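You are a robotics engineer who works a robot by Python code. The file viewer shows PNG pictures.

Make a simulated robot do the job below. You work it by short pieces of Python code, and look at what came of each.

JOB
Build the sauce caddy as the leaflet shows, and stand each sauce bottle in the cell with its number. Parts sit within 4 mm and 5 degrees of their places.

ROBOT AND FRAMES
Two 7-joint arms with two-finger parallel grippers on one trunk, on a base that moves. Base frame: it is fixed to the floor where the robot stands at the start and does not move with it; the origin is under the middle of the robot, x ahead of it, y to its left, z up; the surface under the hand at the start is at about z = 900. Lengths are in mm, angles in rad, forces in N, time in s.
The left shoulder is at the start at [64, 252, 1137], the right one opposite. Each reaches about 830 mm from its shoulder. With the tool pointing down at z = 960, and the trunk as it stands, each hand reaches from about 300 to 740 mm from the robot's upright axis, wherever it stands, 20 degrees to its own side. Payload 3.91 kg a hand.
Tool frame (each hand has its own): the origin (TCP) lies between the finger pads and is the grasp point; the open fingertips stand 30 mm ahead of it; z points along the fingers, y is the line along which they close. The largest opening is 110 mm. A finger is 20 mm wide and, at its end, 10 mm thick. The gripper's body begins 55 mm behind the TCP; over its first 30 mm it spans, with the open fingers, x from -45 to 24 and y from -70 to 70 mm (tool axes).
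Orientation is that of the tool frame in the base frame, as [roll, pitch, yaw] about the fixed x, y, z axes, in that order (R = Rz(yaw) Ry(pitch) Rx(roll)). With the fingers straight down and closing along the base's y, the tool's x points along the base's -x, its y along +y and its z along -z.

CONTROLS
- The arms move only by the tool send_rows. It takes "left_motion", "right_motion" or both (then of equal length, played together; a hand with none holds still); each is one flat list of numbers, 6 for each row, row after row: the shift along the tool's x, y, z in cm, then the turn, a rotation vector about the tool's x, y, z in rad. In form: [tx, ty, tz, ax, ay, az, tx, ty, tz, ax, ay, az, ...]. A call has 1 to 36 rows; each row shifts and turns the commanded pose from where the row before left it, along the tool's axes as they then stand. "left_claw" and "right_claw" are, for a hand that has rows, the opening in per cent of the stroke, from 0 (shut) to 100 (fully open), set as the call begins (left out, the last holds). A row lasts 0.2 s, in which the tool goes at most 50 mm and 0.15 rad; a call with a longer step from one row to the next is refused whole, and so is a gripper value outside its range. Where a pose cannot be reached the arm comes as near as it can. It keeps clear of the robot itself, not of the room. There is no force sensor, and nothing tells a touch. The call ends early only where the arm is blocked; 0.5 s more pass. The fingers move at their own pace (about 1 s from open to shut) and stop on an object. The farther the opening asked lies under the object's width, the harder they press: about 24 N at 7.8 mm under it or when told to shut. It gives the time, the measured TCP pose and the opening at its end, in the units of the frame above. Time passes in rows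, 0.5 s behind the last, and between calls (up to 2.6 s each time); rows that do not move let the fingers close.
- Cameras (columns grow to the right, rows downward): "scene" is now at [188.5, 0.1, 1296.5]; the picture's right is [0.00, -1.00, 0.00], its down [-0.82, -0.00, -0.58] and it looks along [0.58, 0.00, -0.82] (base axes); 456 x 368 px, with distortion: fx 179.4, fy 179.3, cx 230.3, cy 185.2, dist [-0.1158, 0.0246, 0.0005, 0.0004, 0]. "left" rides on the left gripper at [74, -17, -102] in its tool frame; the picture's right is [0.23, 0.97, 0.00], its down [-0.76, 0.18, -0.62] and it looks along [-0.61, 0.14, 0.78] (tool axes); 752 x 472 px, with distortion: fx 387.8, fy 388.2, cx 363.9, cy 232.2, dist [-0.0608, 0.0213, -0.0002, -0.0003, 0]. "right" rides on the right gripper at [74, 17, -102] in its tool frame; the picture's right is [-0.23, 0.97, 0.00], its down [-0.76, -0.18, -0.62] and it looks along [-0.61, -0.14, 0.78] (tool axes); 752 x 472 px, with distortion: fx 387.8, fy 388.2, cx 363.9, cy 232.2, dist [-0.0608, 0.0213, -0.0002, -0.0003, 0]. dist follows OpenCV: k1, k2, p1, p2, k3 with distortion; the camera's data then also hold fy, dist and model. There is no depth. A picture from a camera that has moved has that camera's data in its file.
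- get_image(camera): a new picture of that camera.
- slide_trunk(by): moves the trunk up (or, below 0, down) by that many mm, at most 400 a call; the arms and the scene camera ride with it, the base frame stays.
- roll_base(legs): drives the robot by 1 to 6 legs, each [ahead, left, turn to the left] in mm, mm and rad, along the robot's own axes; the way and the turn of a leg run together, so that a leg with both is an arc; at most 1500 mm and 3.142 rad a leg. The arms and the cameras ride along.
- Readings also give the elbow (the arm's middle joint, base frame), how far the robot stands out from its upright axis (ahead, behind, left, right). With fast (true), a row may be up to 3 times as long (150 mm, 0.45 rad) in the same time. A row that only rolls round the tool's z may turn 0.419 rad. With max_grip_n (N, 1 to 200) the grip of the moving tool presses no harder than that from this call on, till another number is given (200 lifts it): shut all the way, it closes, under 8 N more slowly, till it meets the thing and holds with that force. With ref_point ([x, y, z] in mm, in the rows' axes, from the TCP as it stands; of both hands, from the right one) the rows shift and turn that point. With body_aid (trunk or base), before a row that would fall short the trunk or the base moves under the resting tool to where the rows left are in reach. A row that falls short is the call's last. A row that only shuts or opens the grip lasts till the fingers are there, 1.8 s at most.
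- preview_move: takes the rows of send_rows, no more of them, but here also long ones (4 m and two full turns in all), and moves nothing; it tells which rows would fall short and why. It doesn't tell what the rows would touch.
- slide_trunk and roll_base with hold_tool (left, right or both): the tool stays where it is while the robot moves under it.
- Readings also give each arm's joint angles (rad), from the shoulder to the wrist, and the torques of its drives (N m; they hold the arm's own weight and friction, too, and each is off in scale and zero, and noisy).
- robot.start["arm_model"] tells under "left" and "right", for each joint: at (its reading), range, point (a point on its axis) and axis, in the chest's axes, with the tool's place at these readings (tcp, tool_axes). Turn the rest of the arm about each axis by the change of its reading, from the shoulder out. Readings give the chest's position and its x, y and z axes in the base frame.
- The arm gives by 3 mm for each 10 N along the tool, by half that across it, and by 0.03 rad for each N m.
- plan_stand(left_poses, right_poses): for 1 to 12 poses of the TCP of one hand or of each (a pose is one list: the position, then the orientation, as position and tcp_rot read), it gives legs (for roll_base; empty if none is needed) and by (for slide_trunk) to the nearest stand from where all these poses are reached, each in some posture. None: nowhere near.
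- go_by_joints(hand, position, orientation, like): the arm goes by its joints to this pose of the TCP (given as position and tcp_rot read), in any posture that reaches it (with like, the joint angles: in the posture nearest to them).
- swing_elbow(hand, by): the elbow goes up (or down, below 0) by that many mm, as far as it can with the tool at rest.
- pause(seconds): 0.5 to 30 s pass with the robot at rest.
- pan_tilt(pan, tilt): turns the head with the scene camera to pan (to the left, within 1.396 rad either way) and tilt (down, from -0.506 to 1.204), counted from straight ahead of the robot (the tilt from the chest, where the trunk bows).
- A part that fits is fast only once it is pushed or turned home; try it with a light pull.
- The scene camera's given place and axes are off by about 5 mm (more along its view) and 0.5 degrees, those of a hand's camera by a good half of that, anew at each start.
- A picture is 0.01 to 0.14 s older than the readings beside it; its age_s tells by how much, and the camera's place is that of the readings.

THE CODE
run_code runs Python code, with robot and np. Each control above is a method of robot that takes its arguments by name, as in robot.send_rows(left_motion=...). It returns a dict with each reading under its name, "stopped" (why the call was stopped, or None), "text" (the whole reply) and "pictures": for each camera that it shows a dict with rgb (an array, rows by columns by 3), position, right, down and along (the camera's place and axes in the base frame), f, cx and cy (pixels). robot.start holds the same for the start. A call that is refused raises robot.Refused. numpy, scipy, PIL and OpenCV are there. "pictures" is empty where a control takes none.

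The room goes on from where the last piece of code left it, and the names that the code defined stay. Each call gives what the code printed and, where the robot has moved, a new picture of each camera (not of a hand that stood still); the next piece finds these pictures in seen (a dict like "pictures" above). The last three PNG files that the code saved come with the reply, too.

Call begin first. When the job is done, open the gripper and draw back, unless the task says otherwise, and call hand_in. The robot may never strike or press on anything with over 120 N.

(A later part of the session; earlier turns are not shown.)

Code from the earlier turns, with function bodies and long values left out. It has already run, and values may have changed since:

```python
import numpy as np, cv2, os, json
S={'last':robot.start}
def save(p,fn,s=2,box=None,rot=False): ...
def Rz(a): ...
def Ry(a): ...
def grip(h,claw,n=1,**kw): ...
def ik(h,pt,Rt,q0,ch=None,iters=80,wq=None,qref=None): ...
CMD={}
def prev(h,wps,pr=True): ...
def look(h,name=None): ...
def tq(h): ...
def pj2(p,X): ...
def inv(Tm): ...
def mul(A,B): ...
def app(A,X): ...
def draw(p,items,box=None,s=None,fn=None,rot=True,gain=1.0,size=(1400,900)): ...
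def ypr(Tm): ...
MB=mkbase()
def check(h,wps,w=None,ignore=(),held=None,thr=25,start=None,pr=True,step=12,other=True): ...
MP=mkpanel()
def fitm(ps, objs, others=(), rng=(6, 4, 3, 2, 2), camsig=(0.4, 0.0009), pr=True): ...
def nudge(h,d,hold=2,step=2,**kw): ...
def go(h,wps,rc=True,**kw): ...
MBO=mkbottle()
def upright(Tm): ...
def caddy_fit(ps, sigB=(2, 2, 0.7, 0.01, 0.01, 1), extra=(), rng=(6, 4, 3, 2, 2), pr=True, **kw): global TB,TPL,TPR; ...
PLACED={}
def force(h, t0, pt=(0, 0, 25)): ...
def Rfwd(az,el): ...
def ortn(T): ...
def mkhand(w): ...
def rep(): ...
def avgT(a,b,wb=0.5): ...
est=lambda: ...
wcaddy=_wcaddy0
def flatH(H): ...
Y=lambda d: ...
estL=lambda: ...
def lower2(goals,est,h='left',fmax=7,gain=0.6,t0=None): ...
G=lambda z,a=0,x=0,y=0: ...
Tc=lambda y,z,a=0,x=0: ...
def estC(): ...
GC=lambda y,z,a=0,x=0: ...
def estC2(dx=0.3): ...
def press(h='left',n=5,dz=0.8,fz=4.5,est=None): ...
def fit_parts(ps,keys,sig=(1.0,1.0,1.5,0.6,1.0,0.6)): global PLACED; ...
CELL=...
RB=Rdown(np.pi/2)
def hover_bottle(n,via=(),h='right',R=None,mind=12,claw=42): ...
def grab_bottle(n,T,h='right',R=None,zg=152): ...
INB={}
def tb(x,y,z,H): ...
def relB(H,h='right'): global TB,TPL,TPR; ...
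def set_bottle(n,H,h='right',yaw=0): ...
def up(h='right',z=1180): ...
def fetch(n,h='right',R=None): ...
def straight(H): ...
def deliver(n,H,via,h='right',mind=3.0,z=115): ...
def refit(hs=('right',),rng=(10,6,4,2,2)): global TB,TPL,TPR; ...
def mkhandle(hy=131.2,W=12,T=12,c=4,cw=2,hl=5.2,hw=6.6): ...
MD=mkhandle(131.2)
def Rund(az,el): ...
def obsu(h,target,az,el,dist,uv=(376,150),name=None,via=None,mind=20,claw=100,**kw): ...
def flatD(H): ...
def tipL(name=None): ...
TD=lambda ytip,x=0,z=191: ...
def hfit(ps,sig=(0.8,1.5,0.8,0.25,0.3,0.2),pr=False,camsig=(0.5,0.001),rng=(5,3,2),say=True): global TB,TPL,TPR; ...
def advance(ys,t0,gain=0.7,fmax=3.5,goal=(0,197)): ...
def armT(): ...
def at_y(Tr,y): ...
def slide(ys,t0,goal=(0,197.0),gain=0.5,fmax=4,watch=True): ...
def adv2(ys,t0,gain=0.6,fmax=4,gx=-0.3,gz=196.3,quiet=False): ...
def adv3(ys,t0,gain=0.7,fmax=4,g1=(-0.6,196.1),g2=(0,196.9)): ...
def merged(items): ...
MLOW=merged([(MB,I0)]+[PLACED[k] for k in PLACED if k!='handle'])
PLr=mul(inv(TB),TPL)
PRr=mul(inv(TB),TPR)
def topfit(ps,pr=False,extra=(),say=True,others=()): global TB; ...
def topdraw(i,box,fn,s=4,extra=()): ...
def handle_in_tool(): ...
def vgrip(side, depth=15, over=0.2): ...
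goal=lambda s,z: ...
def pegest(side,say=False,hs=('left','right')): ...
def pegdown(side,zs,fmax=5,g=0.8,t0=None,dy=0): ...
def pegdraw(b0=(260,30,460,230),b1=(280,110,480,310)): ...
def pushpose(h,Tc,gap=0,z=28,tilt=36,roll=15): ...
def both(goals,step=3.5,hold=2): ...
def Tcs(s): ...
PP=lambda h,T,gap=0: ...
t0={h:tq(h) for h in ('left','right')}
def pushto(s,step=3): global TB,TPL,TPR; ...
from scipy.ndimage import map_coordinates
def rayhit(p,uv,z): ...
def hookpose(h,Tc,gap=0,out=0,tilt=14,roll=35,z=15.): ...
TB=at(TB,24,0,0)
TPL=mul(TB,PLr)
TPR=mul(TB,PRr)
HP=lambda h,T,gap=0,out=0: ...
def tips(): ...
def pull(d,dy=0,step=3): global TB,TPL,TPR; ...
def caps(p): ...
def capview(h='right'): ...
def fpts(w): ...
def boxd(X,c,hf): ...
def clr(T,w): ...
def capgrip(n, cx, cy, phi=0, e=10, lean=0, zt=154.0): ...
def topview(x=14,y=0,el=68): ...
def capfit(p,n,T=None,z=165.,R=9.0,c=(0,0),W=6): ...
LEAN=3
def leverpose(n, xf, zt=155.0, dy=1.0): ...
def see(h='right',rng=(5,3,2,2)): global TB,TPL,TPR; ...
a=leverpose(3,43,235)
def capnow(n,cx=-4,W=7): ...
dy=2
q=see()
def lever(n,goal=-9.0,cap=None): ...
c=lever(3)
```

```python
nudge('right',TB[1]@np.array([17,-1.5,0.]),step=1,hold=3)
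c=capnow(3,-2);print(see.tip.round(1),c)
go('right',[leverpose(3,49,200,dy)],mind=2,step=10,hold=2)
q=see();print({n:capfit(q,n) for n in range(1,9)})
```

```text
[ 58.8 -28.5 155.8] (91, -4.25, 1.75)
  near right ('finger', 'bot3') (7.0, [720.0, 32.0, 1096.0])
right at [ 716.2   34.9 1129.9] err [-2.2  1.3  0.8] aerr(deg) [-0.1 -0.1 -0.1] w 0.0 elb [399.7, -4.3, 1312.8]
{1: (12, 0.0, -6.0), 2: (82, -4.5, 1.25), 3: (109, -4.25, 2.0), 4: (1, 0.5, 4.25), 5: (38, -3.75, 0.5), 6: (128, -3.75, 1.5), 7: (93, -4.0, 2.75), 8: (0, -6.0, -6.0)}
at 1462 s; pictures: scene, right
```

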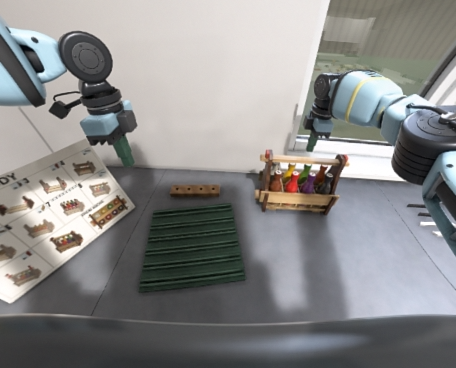

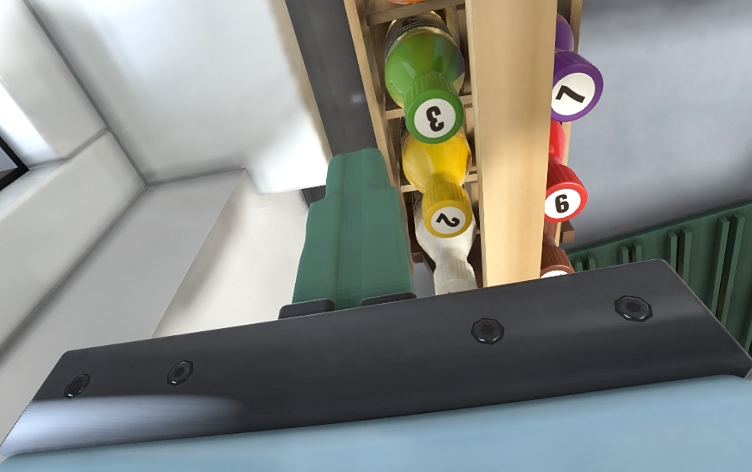

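```python
def lever(n,goal=-9.0,cap=None,xmin=36):
    cap=cap or capnow
    c=cap(n);t0=tq('right')
    for i in range(16):
        if c[1]<=goal: break
        d=2.5 if c[1]>goal+3.2 else 1
        nudge('right',TB[1]@np.array([-d,0,0.]),step=1,hold=1)
        c=cap(n,c[1]-1);F=force('right',t0);print(see.tip.round(1),c,F)
        if np.linalg.norm(F)>6 or see.tip[0]<xmin: break
    return c
def capnow(n,cx=-4,W=5):
    q=see()
    # the cap's centre rises a little as the bottle tilts; the handle may hide part of it
    return capfit(q,n,c=(cx,1),W=W,z=165+max(0,-cx-4)*0.15)
go('right',[leverpose(3,42,175,1.5),leverpose(3,41,155,1.5)],mind=2,step=8,hold=2,ignore=('bot3',))
c=lever(3,-12)
save(see.p,'a.png',3,(280,40,560,280))
nudge('right',TB[1]@np.array([19,-1,0.]),step=1,hold=3)
c=capnow(3,-2);print(see.tip.round(1),c)
```

```text
near right ('finger', 'in_handle') (20.1, [712.0, 34.0, 1085.0])
right at [ 711.5   34.3 1085. ] err [-0.3  0.5 -0. ] aerr(deg) [-0.1 -0.1 -0.2] w 0.0 elb [399.1, -25.0, 1294.9]
[ 49.  -27.6 155.5] (68, -4.25, 1.75) [ 0.5  0.1 -1.3]
[ 46.  -27.6 154.7] (64, -6.0, 1.75) [-0.   0.3 -0.7]
[ 44.2 -27.9 155. ] (63, -7.75, 1.5) [ 0.5  0.6 -0.6]
[ 41.4 -28.6 155. ] (43, -10.5, 1.0) [ 0.2 -0.3 -0.1]
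[ 39.7 -27.8 155.1] (35, -12.25, 1.25) [1.  0.1 0.5]
[ 57.5 -27.1 154.3] (86, -3.5, 1.75)
at 1473 s; pictures: scene, right, a.png
```

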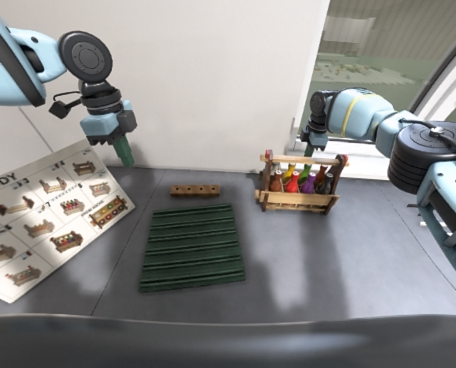

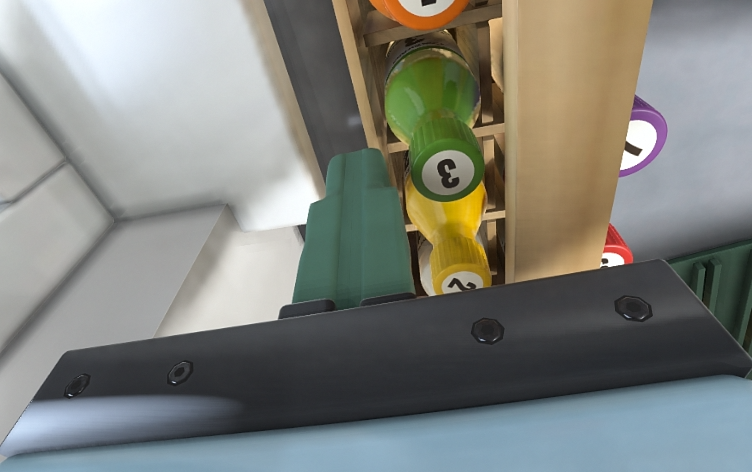

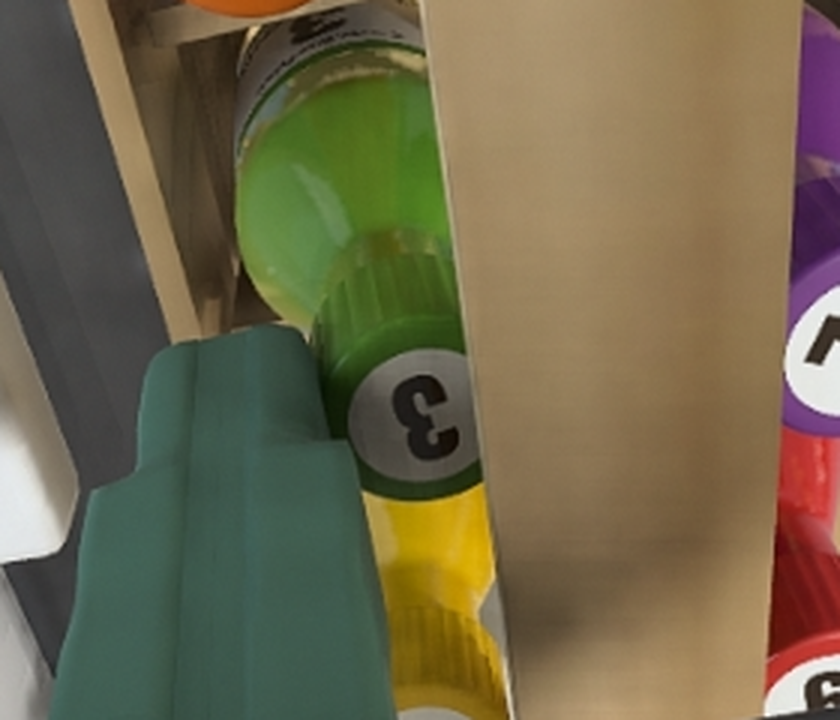

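```python
def partfit(ps,ks,camsig=(0.3,0.0006)):
    oth=[(MBO,mul(TB,(T[0]+[BOFF.get(n,(0,0))[0],BOFF.get(n,(0,0))[1],0],T[1]))) for n,T in INB.items()]
    rest=[k for k in PLACED if k not in ks]
    objs=[dict(M=merged([(MB,(np.zeros(3),np.eye(3))),(MP,PLr),(MP,PRr)]+[PLACED[k] for k in rest]),T=TB,sig=(1.5,1.5,0.7,0.01,0.01,0.3))]
    objs+=[dict(M=PLACED[k][0],T=mul(TB,PLACED[k][1]),sig=(1.5,1.5,0.7,1.5,1.5,0.6),c=(0,0,10)) for k in ks]
    r=fitm(ps,objs,others=oth+[(mkhand(S['last']['right_width']),ps[-1]['tool'])],rng=(5,3,2),camsig=camsig,pr=False)
    for j,k in enumerate(ks):
        T=mul(inv(r[0]),r[j+1]);n=sum(len(rr) for (i,kk,m),rr in zip(fitm.ms,fitm.rs) if kk==j+1)
        print(k,ypr(T),'top at',app(T,np.array([[0,0,60.]]))[0].round(1),n)
    return r
BOFF={n:(-4,1.5) for n in range(1,9)}
pA=look('right')
try: r=partfit([pA],['long','cross0','crossL','crossR'])
except Exception as e: print('err',e)
save(pA,'a.png',3.3,(300,0,600,280))
```

```text
long p [-0.88  0.73 19.07] rpy(deg) [-0.17  0.47 -0.05] top at [-0.4  0.9 79.1] 34
cross0 p [-1.58  0.28 23.91] rpy(deg) [  0.45  -0.09 -90.03] top at [-2.1  0.4 83.9] 27
crossL p [-0.13 59.05 24.03] rpy(deg) [ -0.05  -0.02 -89.99] top at [-0.1 59.1 84. ] 12
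crossR p [ -1.73 -57.56  23.9 ] rpy(deg) [  0.22   0.08 -90.03] top at [ -2.  -57.6  83.9] 48
at 1473 s; pictures: a.png
```

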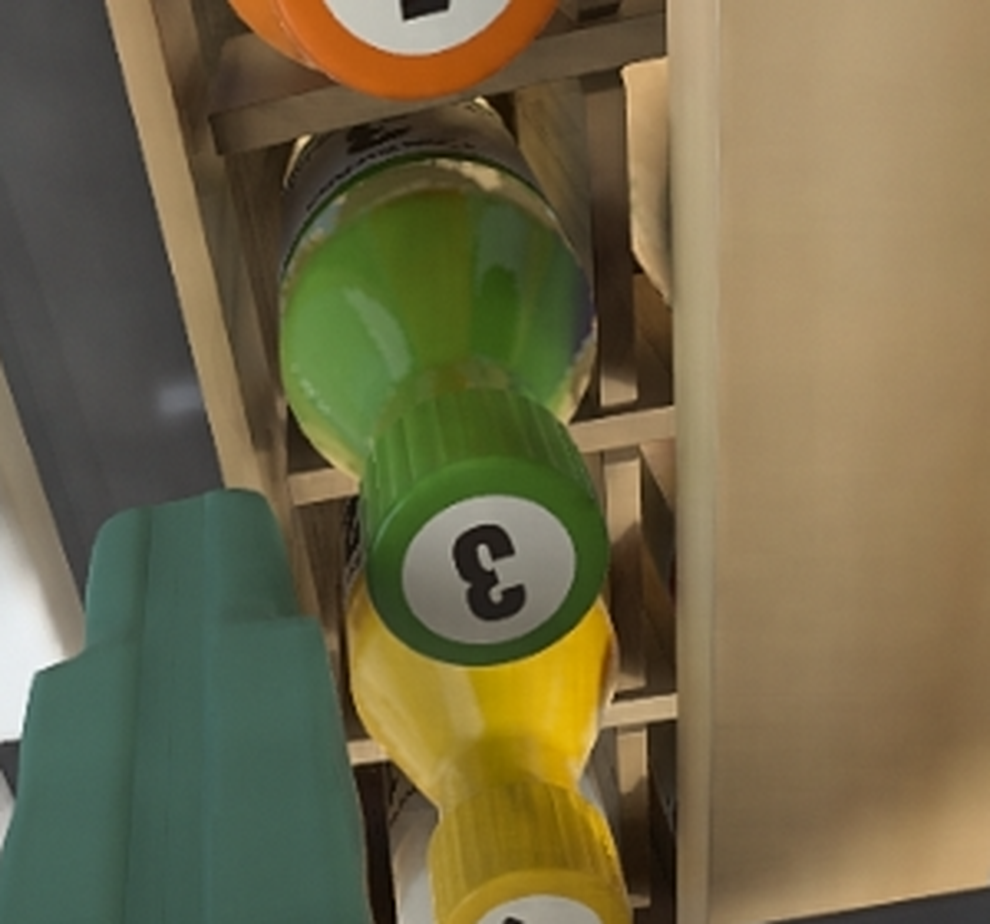

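```python
def lever2(n,goal=37.3,dy=1.0,cap=None):
    see();t0=tq('right')
    for i in range(12):
        e=see.tip[0]-goal
        if e<0.45: break
        d=min(e-2.0,6) if e>3.2 else min(e*0.7,1.2)
        ey=CELL[n][1]+dy-see.tip[1]
        nudge('right',TB[1]@np.array([-d,0.3*ey,0.3*(155-see.tip[2])]),step=1,hold=1)
        see();F=force('right',t0);print(' ',see.tip.round(1),F)
        if np.linalg.norm(F)>5: print('force');break
    lever2.p=see.p
    nudge('right',TB[1]@np.array([21,-1,0.]),step=1,hold=3)
    q=see();c=(cap or capfit)(q,n);print('bottle',n,c);return c
c=lever2(3)
save(lever2.p,'a.png',3,(280,40,560,280))
```

```text
[ 51.4 -27.3 154.6] [ 0.6 -0.3 -1.8]
  [ 44.8 -27.5 154.3] [ 0.4 -0.2 -0.9]
  [ 39.7 -27.1 155.5] [ 0.1 -0.2 -0.2]
  [ 38.8 -27.4 155.7] [ 1.1 -0.2 -1.4]
  [ 38.4 -27.4 155.7] [ 1.3 -0.3  2.1]
  [ 36.7 -27.5 154.7] [ 0.9 -0.   1.6]
bottle 3 (88, -1.0, 1.25)
at 1485 s; pictures: scene, a.png
```

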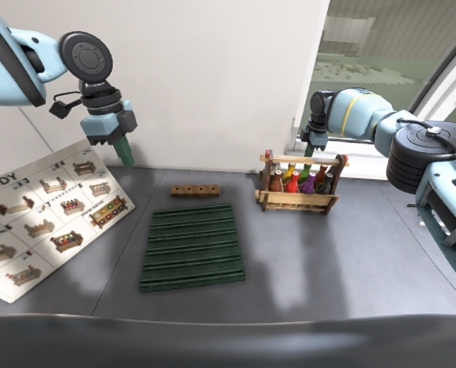

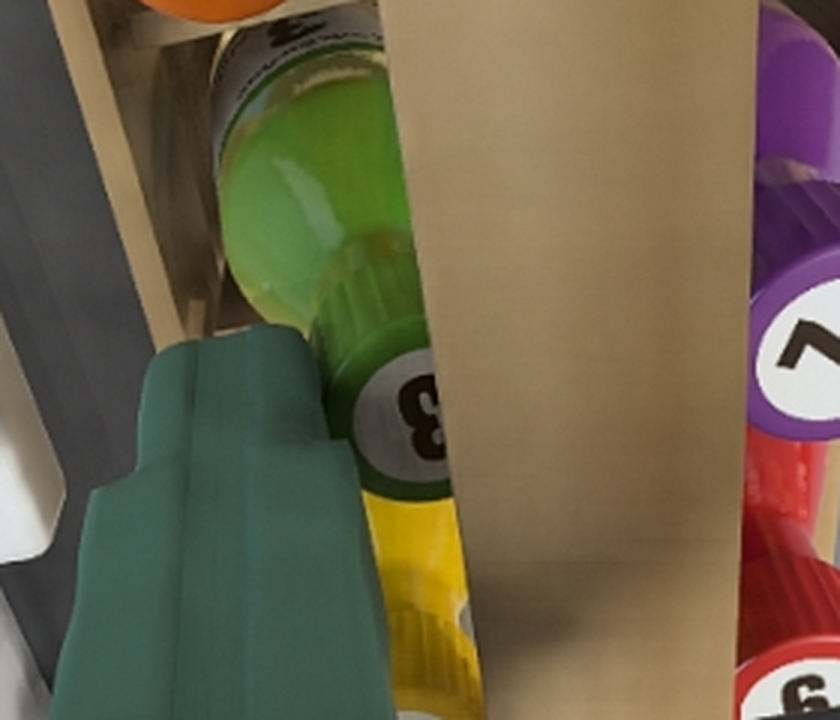

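```python
BOFF[3]=(-1,1.25)
def tobottle(n,prevn,dy=1.0):
    go('right',[leverpose(prevn,46,178,dy),leverpose(n,43,178,dy)],mind=2,step=10,hold=1,ignore=('bot%d'%n,))
    see();wcaddy()
    go('right',[leverpose(n,42.5,155,dy)],mind=2,step=6,hold=2,ignore=('bot%d'%n,))
    q=see();print(see.tip.round(1),capfit(q,n));return q
tobottle(2,3)
c=lever2(2,37.3)
save(see.p,'a.png',3,(280,40,560,280))
```

```text
near right ('finger', 'bot3') (5.3, [718.0, 31.0, 1096.0])
  near right ('finger', 'in_handle') (22.0, [718.0, 91.0, 1108.0])
right at [ 716.3   92.7 1105.3] err [-1.4  1.3 -2.4] aerr(deg) [-0.1 -0.1 -0.1] w 0.0 elb [405.4, 21.4, 1301.7]
  near right ('finger', 'in_handle') (21.6, [718.0, 91.0, 1085.0])
right at [ 717.3   91.9 1083.2] err [-0.7  1.1 -1.8] aerr(deg) [-0.2 -0.1  0.1] w 0.0 elb [409.2, 17.5, 1288.7]
[ 52.7  31.5 154.5] (87, -4.5, 1.5)
  [ 47.6  31.5 154.5] [ 0.4 -0.6 -1.7]
  [ 40.   31.  154.3] [ 1.1 -0.4  0.7]
  [ 39.4  30.8 154.6] [ 1.9 -0.5 -0.7]
  [ 38.2  31.1 154.8] [ 1.3 -0.6 -0. ]
  [ 38.2  31.  154.8] [ 1.4 -0.4  0.3]
  [ 37.5  29.8 155. ] [ 1.7 -0.8 -0.2]
bottle 2 (100, -1.5, 0.5)
at 1500 s; pictures: scene, right, a.png
```

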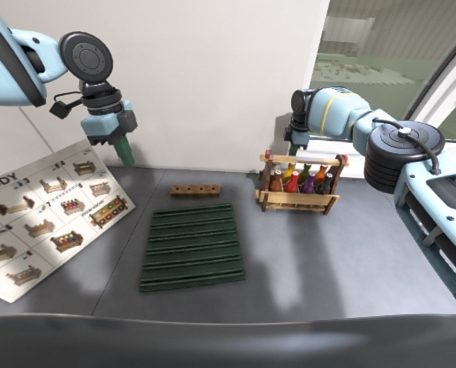

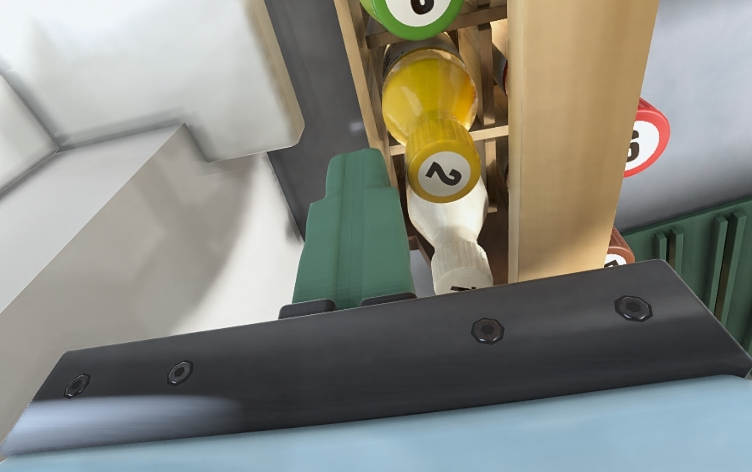

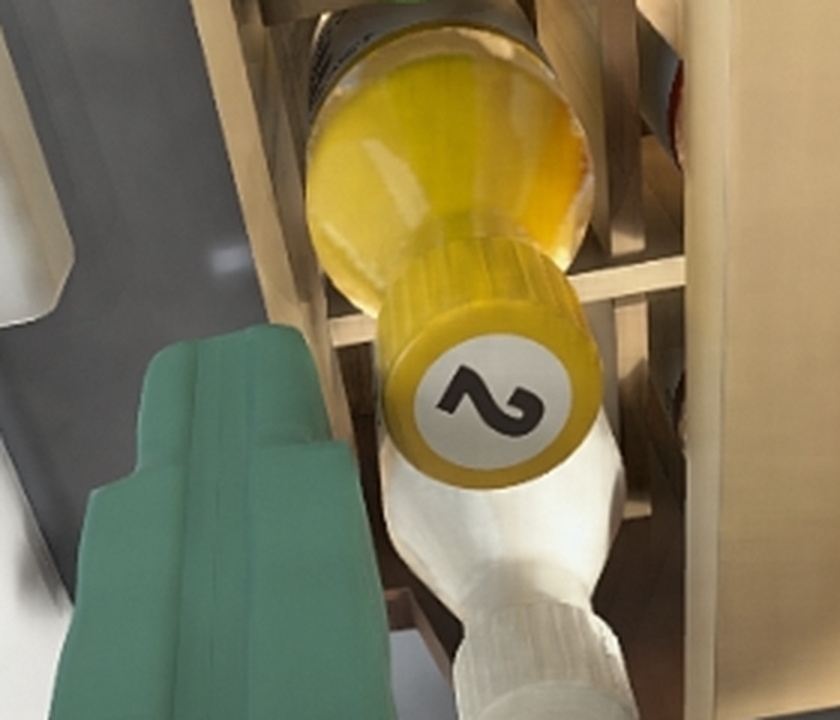

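```python
BOFF[2]=(-1.5,0.5)
def rimfit(p,n,W=6,R=12.4,z=164.6):
    th=np.linspace(0,2*np.pi,60,endpoint=False);g=cv2.GaussianBlur(p['rgb'].astype(np.float32).mean(2),(0,0),0.6)
    D=np.arange(-W,W+.01,0.25);dx,dy=[a.ravel() for a in np.meshgrid(D,D)];tot=0
    for RR,zz,sg in ((R,z,0),(9.0,165,1)):
        v=[]
        for d in (-0.6,0.6):
            X=np.stack([CELL[n][0]+dx[:,None]+(RR+d)*np.cos(th),CELL[n][1]+dy[:,None]+(RR+d)*np.sin(th),np.full((len(dx),60),zz)],-1).reshape(-1,3)
            q=pj2(p,app(TB,X));v.append(map_coordinates(g,[q[:,1],q[:,0]],order=1).reshape(len(dx),60))
        e=v[0]-v[1];tot=tot+(np.clip(e,-8,12).mean(1)*1.5 if sg else np.clip(np.abs(e),0,25).mean(1))
    i=tot.argmax();return (round(float(tot[i])),float(dx[i]),float(dy[i]))
def drawcap(p,n,c,fn='a.png',box=(280,40,560,280),s=3):
    th=np.linspace(0,2*np.pi,60,endpoint=False)
    im=cv2.resize(p['rgb'][box[1]:box[3],box[0]:box[2]],None,fx=s,fy=s,interpolation=cv2.INTER_CUBIC).copy()
    for R in (9,12.5):
        q=pj2(p,app(TB,np.c_[CELL[n][0]+c[1]+R*np.cos(th),CELL[n][1]+c[2]+R*np.sin(th),np.full(60,165.)]))
        for u,v in q: cv2.circle(im,(int((u-box[0]+.5)*s),int((v-box[1]+.5)*s)),1,(255,0,255),-1)
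    from PIL import Image;Image.fromarray(im).save(fn)
q=tobottle(1,2,0.5)
c=rimfit(q,1);print(c);drawcap(q,1,c)
check('right',[leverpose(1,26,155,0.5)],ignore=('bot1',))
```

```text
near right ('finger', 'bot2') (4.4, [721.0, 89.0, 1096.0])
  near right ('finger', 'PL_4') (16.8, [721.0, 148.0, 1107.0])
  near right ('finger', 'PL_3') (21.5, [721.0, 148.0, 1107.0])
  near right ('finger', 'in_handle') (22.0, [721.0, 148.0, 1107.0])
right at [ 721.1  149.1 1107. ] err [ 0.1  0.8 -0. ] aerr(deg) [0.  0.3 0. ] w 0.0 elb [414.7, 86.3, 1286.0]
  near right ('body', 'PL_4') (12.5, [723.0, 149.0, 1085.0])
  near right ('finger', 'PL_4') (14.2, [723.0, 149.0, 1085.0])
  near right ('body', 'in_pegTL') (17.1, [723.0, 149.0, 1085.0])
  near right ('finger', 'PL_2') (18.7, [723.0, 149.0, 1085.0])
  near right ('finger', 'PL_3') (18.9, [723.0, 149.0, 1085.0])
  near right ('finger', 'in_handle') (21.4, [722.0, 149.0, 1096.0])
right at [ 724.6  150.9 1082.9] err [ 2.   1.8 -2. ] aerr(deg) [ 0.   0.3 -0. ] w 0.0 elb [408.9, 97.1, 1270.5]
[ 54.6  90.6 153.4] (20, -0.75, -5.75)
(27, -4.5, 2.0)
  near right ('finger', 'in_handle') (5.1, [706.0, 150.0, 1085.0])
  near right ('body', 'PL_4') (12.5, [715.0, 150.0, 1084.0])
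  near right ('finger', 'PL_4') (13.6, [715.0, 150.0, 1084.0])
  near right ('finger', 'PL_3') (15.3, [715.0, 150.0, 1084.0])
  near right ('body', 'in_pegTL') (16.9, [715.0, 150.0, 1084.0])
  near right ('finger', 'PL_2') (17.7, [715.0, 150.0, 1084.0])
at 1504 s; pictures: scene, right, a.png
```

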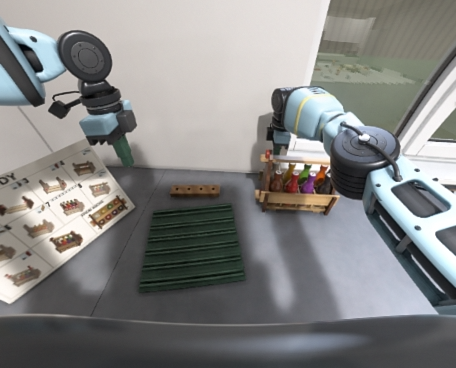

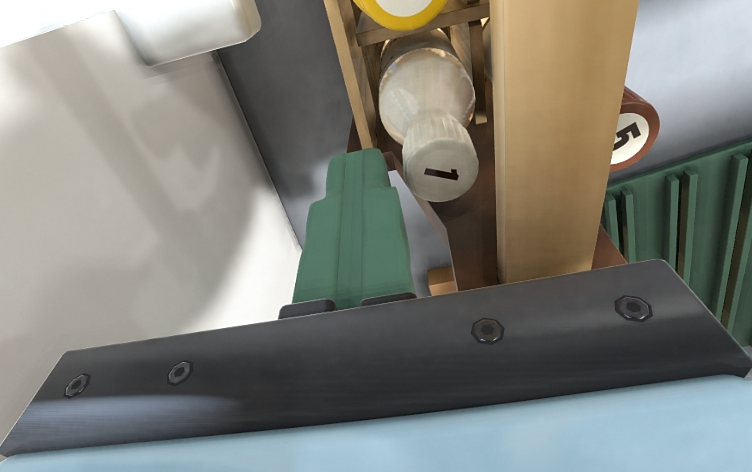

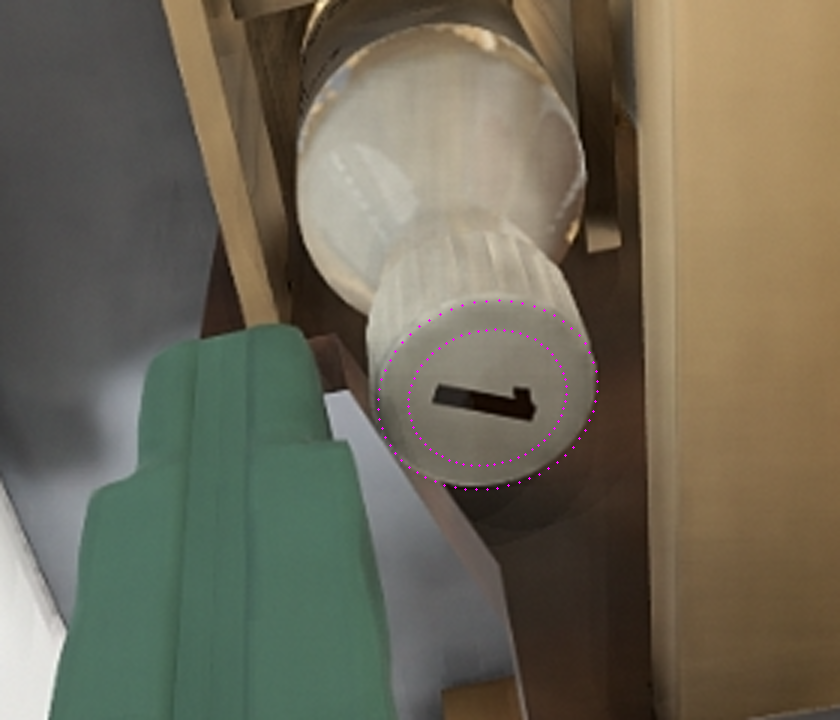

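```python
c=lever2(1,37.3,dy=1.2,cap=rimfit)
drawcap(see.p,1,c)
```

```text
[ 47.   90.2 153.9] [ 0.5 -0.2 -0. ]
  [ 41.7  88.1 153.9] [ 0.4 -0.3 -1. ]
  [ 39.1  89.  154.4] [ 1.2 -0.7  0.1]
  [ 37.9  88.8 154.7] [ 1.4 -0.7  0.1]
  [ 37.3  88.5 155. ] [ 1.2 -0.3 -1. ]
NOTE: ['right hand out of reach, approached as far as the arm can: row 22 (row 22: the arm is stretched; short by 3.0 mm and 0.0 rad)']
bottle 1 (27, -2.0, 1.0)
at 1514 s; pictures: scene, a.png
```

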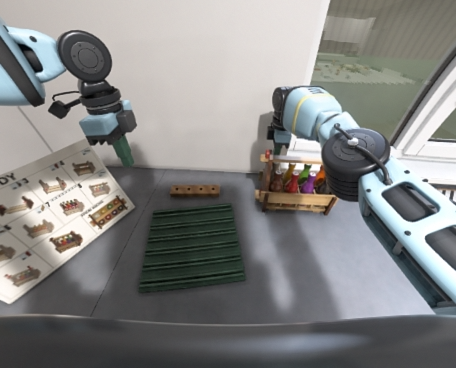

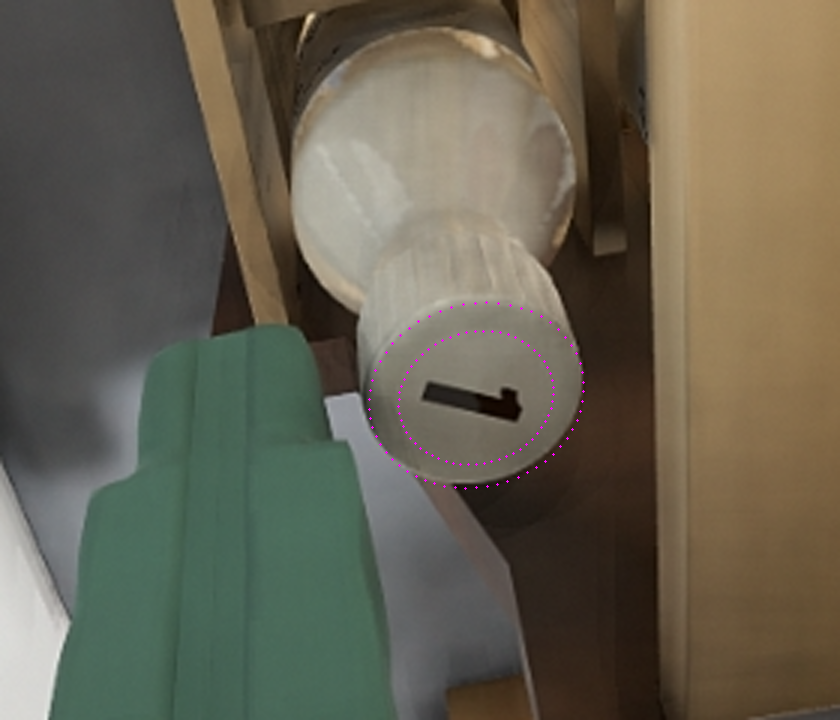

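```python
BOFF[1]=(-1.7,0.7)
see();print(see.tip.round(1))
go('right',[leverpose(1,43,178,0)],mind=-2,step=6,hold=1)
go('right',[leverpose(2,43,182,0),leverpose(4,43,182,1)],mind=2,step=12,hold=1)
see();wcaddy()
go('right',[leverpose(4,42.5,155,1)],mind=2,step=6,hold=2,ignore=('bot4',))
q=see();c=capfit(q,4);print(see.tip.round(1),c);drawcap(q,4,c)
check('right',[leverpose(4,26,155,1)],ignore=('bot4',))
```

```text
[ 55.9  88.5 155.7]
  near right ('finger', 'bot1') (2.3, [723.0, 148.0, 1096.0])
  near right ('finger', 'PL_4') (17.3, [721.0, 148.0, 1107.0])
  near right ('finger', 'PL_3') (19.8, [723.0, 148.0, 1096.0])
  near right ('finger', 'in_handle') (22.0, [721.0, 148.0, 1107.0])
  near right ('body', 'PL_4') (24.7, [723.0, 148.0, 1096.0])
right at [ 721.7  148.3 1108.5] err [0.3 0.5 1.4] aerr(deg) [ 0.   0.2 -0.1] w 0.0 elb [411.7, 91.8, 1283.1]
  near right ('finger', 'bot1') (14.3, [721.0, 136.0, 1108.0])
  near right ('finger', 'bot2') (16.4, [718.0, 101.0, 1110.0])
  near right ('finger', 'bot3') (17.1, [712.0, 20.0, 1111.0])
  near right ('finger', 'bot4') (17.1, [709.0, -26.0, 1111.0])
  near right ('finger', 'PR_4') (18.0, [709.0, -26.0, 1111.0])
  near right ('finger', 'in_handle') (22.2, [720.0, 125.0, 1109.0])
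right at [ 708.7  -25.1 1109.9] err [-0.   0.6 -1.2] aerr(deg) [ 0.4 -0.3 -0.1] w 0.0 elb [391.6, -48.3, 1299.8]
  near right ('body', 'PR_4') (12.7, [709.0, -26.0, 1085.0])
  near right ('finger', 'PR_4') (15.5, [709.0, -26.0, 1085.0])
  near right ('finger', 'PR_2') (19.7, [709.0, -26.0, 1085.0])
  near right ('finger', 'PR_3') (19.9, [709.0, -26.0, 1085.0])
  near right ('body', 'in_pegTR') (20.3, [709.0, -26.0, 1085.0])
  near right ('finger', 'in_handle') (21.6, [709.0, -26.0, 1085.0])
right at [ 709.3  -26.3 1084.7] err [ 0.4 -0.6  0.1] aerr(deg) [ 0.4 -0.3 -0. ] w 0.0 elb [392.0, -47.1, 1290.5]
[ 54.  -87.1 154.9] (43, -4.0, 1.25)
  near right ('finger', 'in_handle') (5.1, [693.0, -24.0, 1085.0])
  near right ('body', 'PR_4') (12.5, [701.0, -25.0, 1085.0])
  near right ('finger', 'PR_4') (15.1, [701.0, -25.0, 1085.0])
  near right ('finger', 'PR_3') (16.8, [701.0, -25.0, 1085.0])
  near right ('finger', 'PR_2') (19.0, [701.0, -25.0, 1085.0])
  near right ('body', 'in_pegTR') (20.1, [701.0, -25.0, 1085.0])
at 1520 s; pictures: scene, right, a.png
```

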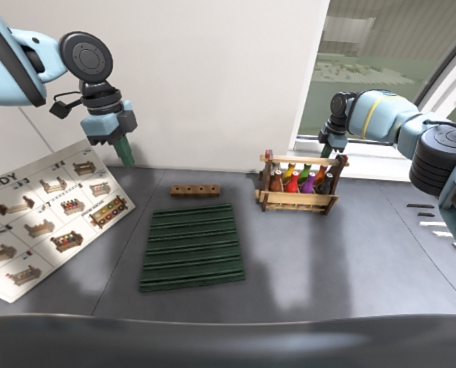

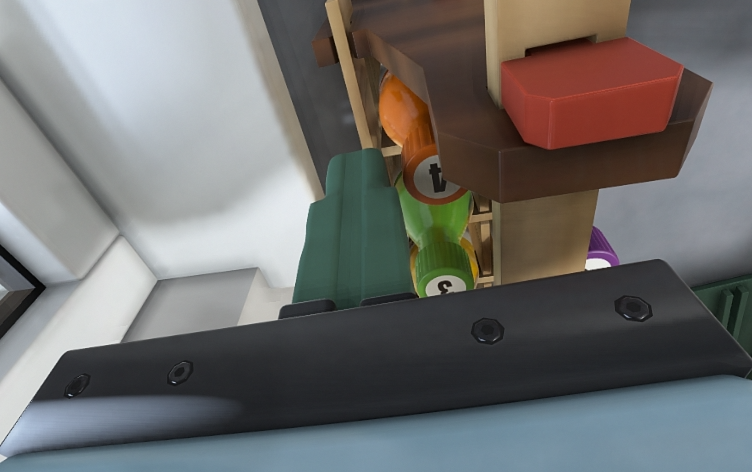

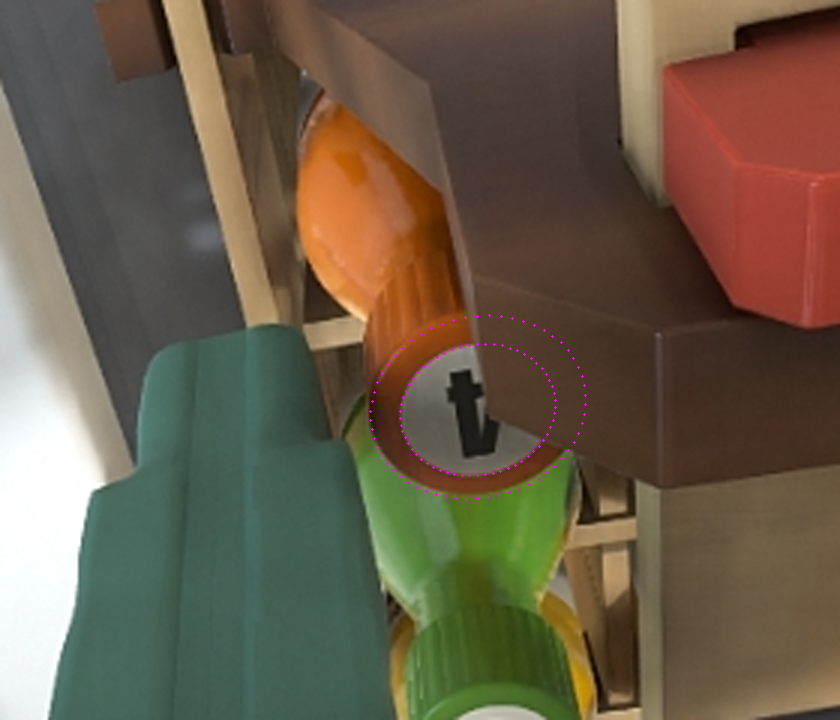

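```python
c=lever2(4,37.3,dy=0.8)
go('right',[leverpose(4,46,185,1),leverpose(4,40,250,1)],mind=2,step=10,hold=2)
q=see();print({n:capfit(q,n) for n in (2,3,4,6,7,8)},rimfit(q,1))
save(q,'a.png',2.5,(250,0,600,300))
```

```text
[ 48.1 -85.7 154.6] [-0.3  0.5 -0.5]
  [ 41.7 -86.3 154.8] [-0.2  0.9 -0.9]
  [ 39.9 -85.5 155.2] [1.  0.3 0.5]
  [ 38.9 -87.4 155.9] [0.7 0.2 1. ]
  [ 37.3 -87.7 155.6] [ 0.9 -0.4  1.7]
bottle 4 (64, -0.25, 0.5)
  near right ('finger', 'bot4') (3.3, [713.0, -27.0, 1094.0])
  near right ('finger', 'PR_4') (18.3, [713.0, -27.0, 1094.0])
  near right ('finger', 'PR_3') (21.1, [713.0, -27.0, 1094.0])
  near right ('body', 'PR_4') (23.3, [713.0, -27.0, 1094.0])
right at [ 701.8  -21.7 1176.2] err [ 0.2  2.4 -1.7] aerr(deg) [-0.1 -0.1  0.4] w 0.0 elb [383.9, -41.7, 1337.2]
{2: (66, -1.5, 0.25), 3: (99, -0.75, 1.5), 4: (124, -0.5, 0.5), 6: (130, -3.5, 1.25), 7: (101, -3.25, 2.5), 8: (125, -3.5, 1.5)} (10, -1.75, -5.5)
at 1534 s; pictures: scene, right, a.png
```

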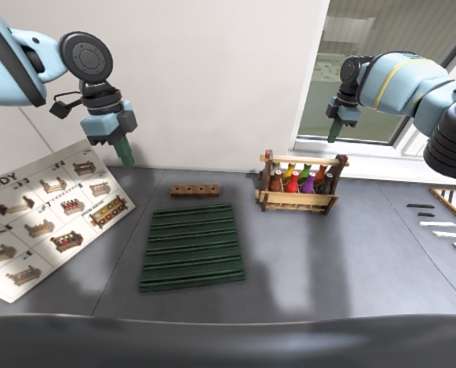

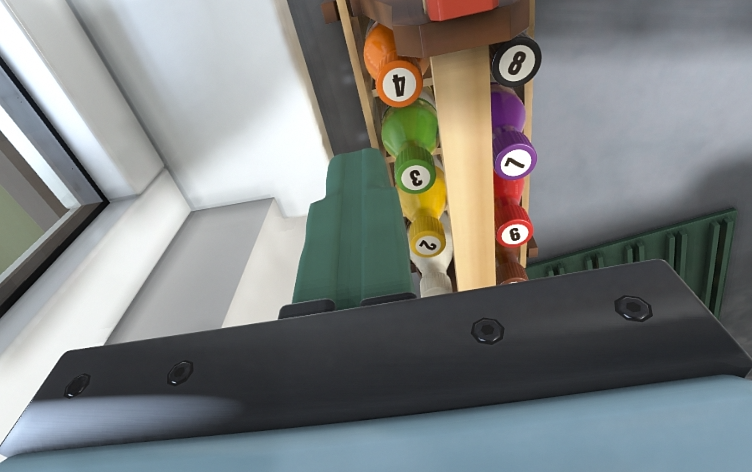

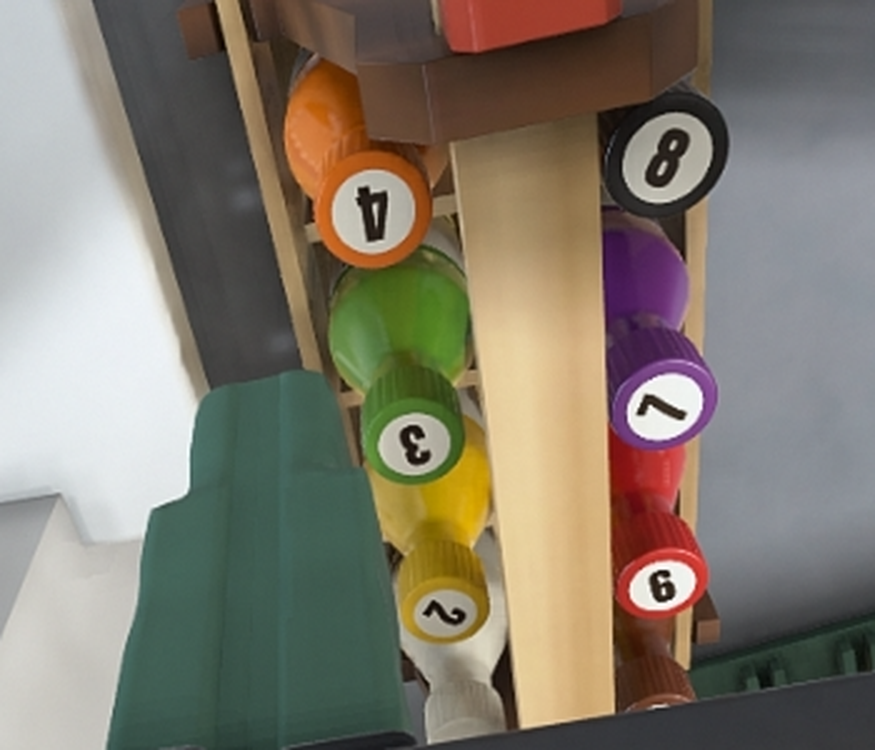

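```python
BOFF.update({4:(-0.4,0.5),5:(-3.6,0.4),6:(-3.6,1.3),7:(-3.5,2.5),8:(-3.6,1.4)})
def fgrip(n,off,phi=0,e=8,el=58,zt=152.,back=0):
    R=Rfwd(np.radians(phi),np.radians(el))
    out=Rz(np.radians(phi))@np.array([-1,0,0.])
    tip=np.array([CELL[n][0]+off[0],CELL[n][1]+off[1],zt])+out*(10-e)
    return (tip-R[:,2]*(30+back),R)
PH={5:22,6:10,7:10,8:-18}
for n in (5,6,7,8):
    for e in (8,6):
        print(n,e,[np.round(clr(fgrip(n,o,PH[n],e,back=b),w),1).tolist() for o,b,w in ((BOFF[n],0,32),(BOFF[n],15,32),((0,0),0,32))])
W=lambda T:ortn(mul(upright(TB),T))
mid=(np.array([600,0,1230.]),Rfwd(np.radians(45),np.radians(70)))
for n in (5,6,7,8):
    print(n,end=' ');prev('right',[((660,-20,1230),CMD['right'][1]),mid,W(fgrip(n,BOFF[n],PH[n],back=70)),W(fgrip(n,BOFF[n],PH[n]))])
```

```text
5 8 [[17.7, 7.4, 46.6], [20.5, 17.4, 47.2], [14.6, 4.2, 43.9]]
5 6 [[19.4, 9.4, 48.4], [22.1, 19.4, 48.9], [16.2, 6.2, 45.6]]
6 8 [[23.9, 54.1, 69.2], [25.4, 58.4, 77.7], [20.9, 54.2, 67.0]]
6 6 [[25.6, 55.1, 71.1], [27.1, 59.2, 79.0], [22.5, 55.1, 68.8]]
7 8 [[23.8, 38.7, 48.4], [25.4, 50.3, 57.6], [20.9, 34.8, 44.3]]
7 6 [[25.5, 40.1, 49.7], [27.0, 51.7, 58.9], [22.5, 36.2, 45.5]]
8 8 [[19.8, 6.4, 45.4], [22.1, 16.5, 46.2], [16.7, 2.6, 42.1]]
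8 6 [[21.4, 8.4, 47.1], [23.8, 18.5, 47.9], [18.4, 4.5, 43.8]]
5 right hand would fall short: row 18, 19 (row 18: joint 7 at its end (1 is at the shoulder); short by 3.0 mm and 0.14 rad; another posture of the arm reaches the last pose; with body_aid the robot looks for a place from which the rows are in reach)
6 right hand would fall short: row 18, 19 (row 18: joint 7 at its end (1 is at the shoulder); short by 3.0 mm and 0.14 rad; another posture of the arm reaches the last pose; with body_aid the robot looks for a place from which the rows are in reach)
7 right hand would fall short: row 18, 19 (row 18: joint 7 at its end (1 is at the shoulder); short by 3.0 mm and 0.14 rad; another posture of the arm reaches the last pose; with body_aid the robot looks for a place from which the rows are in reach)
8 right hand would fall short: row 18, 19 (row 18: joint 7 at its end (1 is at the shoulder); short by 3.0 mm and 0.14 rad; another posture of the arm reaches the last pose; with body_aid the robot looks for a place from which the rows are in reach)
at 1534 s; pictures: scene
```

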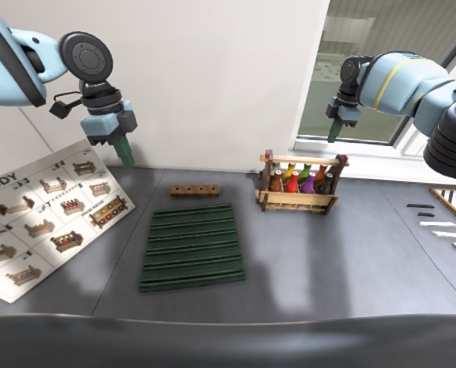

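```python
PH={5:20,6:-10,7:-10,8:-22}
mid=(np.array([600,-10,1230.]),Rfwd(np.radians(-50),np.radians(72)))
for n in (8,7,6,5):
    print(n,end=' ');wp=[((660,-20,1230),CMD['right'][1]),mid,W(fgrip(n,BOFF[n],PH[n],back=70)),W(fgrip(n,BOFF[n],PH[n]))];prev('right',wp)
    q=S['last']['right_joint angles']
    for w in wp: q,e=ik('right',np.array(w[0],float),w[1],q)
    print(np.round(q,2),round(e,4))
```

```text
8 every row is in reach
[ 2.19  0.82 -2.23  1.82  1.2  -1.12 -1.58] 0.0
7 every row is in reach
[ 2.17  0.76 -2.19  1.84  1.2  -1.06 -1.68] 0.0
6 every row is in reach
[ 2.15  0.6  -2.16  1.8   1.23 -1.09 -1.58] 0.0
5 every row is in reach
[ 2.08  0.64 -2.07  1.78  1.29 -0.88 -2.12] 0.0
at 1534 s; pictures: scene
```

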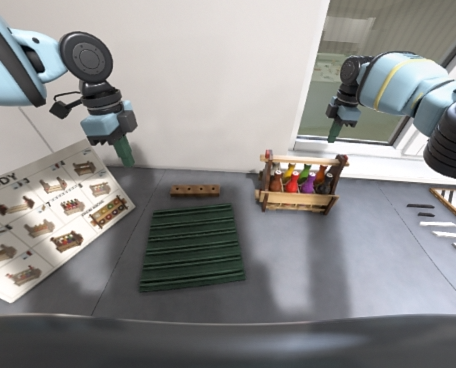

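```python
def toCap(n,via=(),e=7):
    go('right',list(via)+[W(fgrip(n,BOFF[n],PH[n],e,back=45))],mind=8,claw=31,hold=2)
    q=see(rng=(8,5,3,2));wcaddy();c=capfit(q,n);print('cap',c)
    if c[0]>40: BOFF[n]=c[1:]
    want=fgrip(n,BOFF[n],PH[n],e)
    go('right',[W(fgrip(n,BOFF[n],PH[n],e,back=14))],mind=1,step=8,hold=2,ignore=('bot%d'%n,),quiet=True)
    see();err=fgrip(n,BOFF[n],PH[n],e,back=14)[0]-see.T[0];print('err',err.round(1))
    nudge('right',TB[1]@(0.6*err+want[1][:,2]*14),step=4)
    q=see();err=want[0]-see.T[0];c=capfit(q,n);print('err',err.round(1),'cap',c);drawcap(q,n,c,box=(230,20,530,300))
    toCap.want=want;return q
q=toCap(7,[((660,-20,1230),CMD['right'][1]),mid])
```

```text
right at [ 588.4   51.3 1113.4] err [ 0.7  0.1 -1.1] aerr(deg) [0.2 0.2 0.3] w 34.2 elb [307.8, -158.2, 1359.5]
cap (107, -3.25, 2.75)
  near right ('finger', 'bot6') (14.1, [604.0, 47.0, 1089.0])
  near right ('finger', 'bot8') (22.4, [604.0, 47.0, 1089.0])
err [-1.4 -0.1  1.1]
err [0.7 1.  1.1] cap (88, -3.25, 2.75)
at 1542 s; pictures: scene, right, a.png
```

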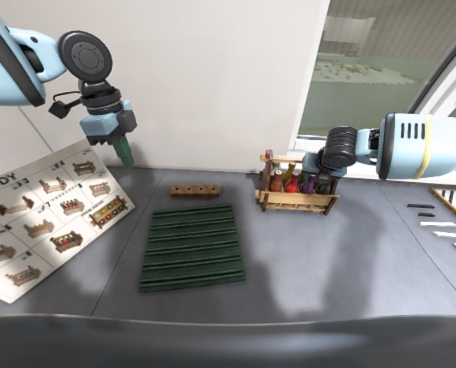

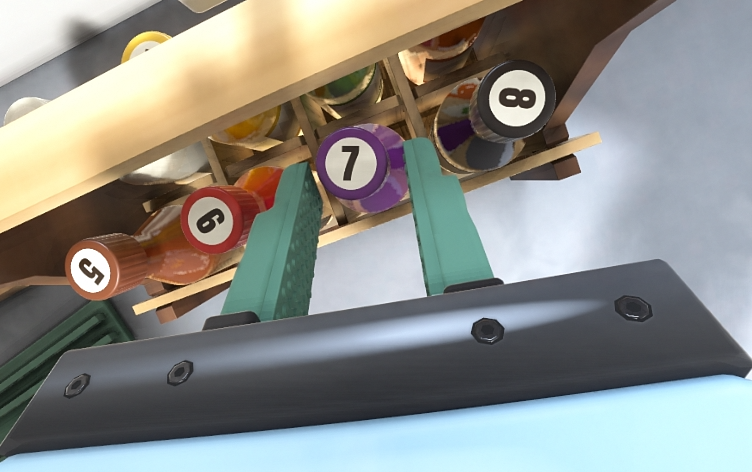

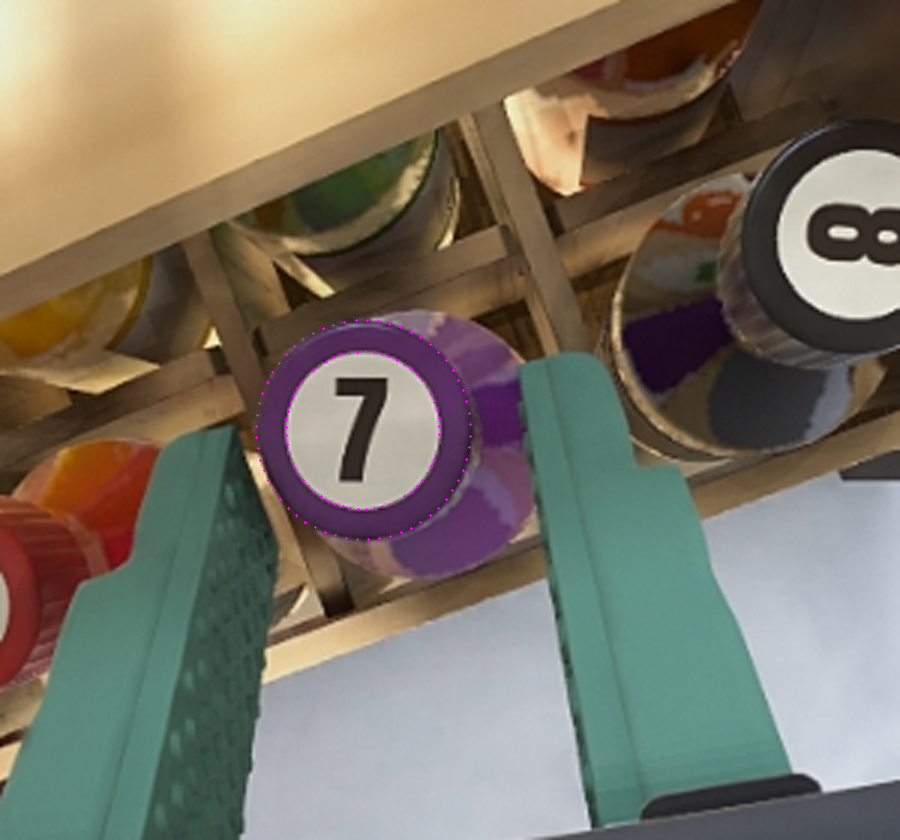

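```python
def recentre(n,tgt=(0,0)):
    see();err=toCap.want[0]-see.T[0]+[1.0,0,0]
    nudge('right',TB[1]@(0.7*err));see()
    grip('right',25,2);grip('right',0,2)
    q=see();c=capfit(q,n);z0=see.tip[2];print('gripped',c,see.tip.round(1),S['last']['right_width'])
    assert 22<S['last']['right_width']<27
    t0=tq('right');nudge('right',[0,0,2.5],step=1)
    for i in range(5):
        q=see();h_=see.tip[2]-z0;c=capfit(q,n,z=165+h_);print('  ',c,round(h_,1),force('right',t0))
        e=np.array([tgt[0]-c[1],tgt[1]-c[2]])
        if np.abs(e).max()<0.8: break
        nudge('right',TB[1]@np.array([*(0.7*e),0.5*(2.2-h_)]),step=1)
    for i in range(5):
        nudge('right',TB[1]@np.array([0,0,-min(1.2,h_*0.8+0.2)]),step=1)
        q=see();h_=see.tip[2]-z0;F=force('right',t0);print('  down',capfit(q,n,z=165+max(h_,0)),round(h_,1),F)
        if h_<0.35 or F[2]>3: break
    grip('right',27,2);grip('right',31,2)
    q=see();c=capfit(q,n);print('bottle',n,c);BOFF[n]=c[1:];drawcap(q,n,c,box=(230,20,530,300))
recentre(7)
```

```text
right w 26.9
right w 24.8
gripped (81, -3.0, 3.0) [-34.1 -25.9 151.5] 24.8
   (75, -3.5, 1.75) 2.4 [ 0.   0.1 -1.2]
   (87, -0.75, 1.5) 1.8 [-0.4 -0.2 -1. ]
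   (85, -0.75, 0.0) 1.8 [-0.   0.  -0.7]
  down (85, -0.25, -0.25) 0.7 [ 0.  -0.1 -0.3]
  down (80, -0.25, 0.5) 0.0 [ 0.4  0.4 -0.9]
right w 29.7
right w 33.8
bottle 7 (81, -0.25, 0.25)
at 1551 s; pictures: scene, right, a.png
```

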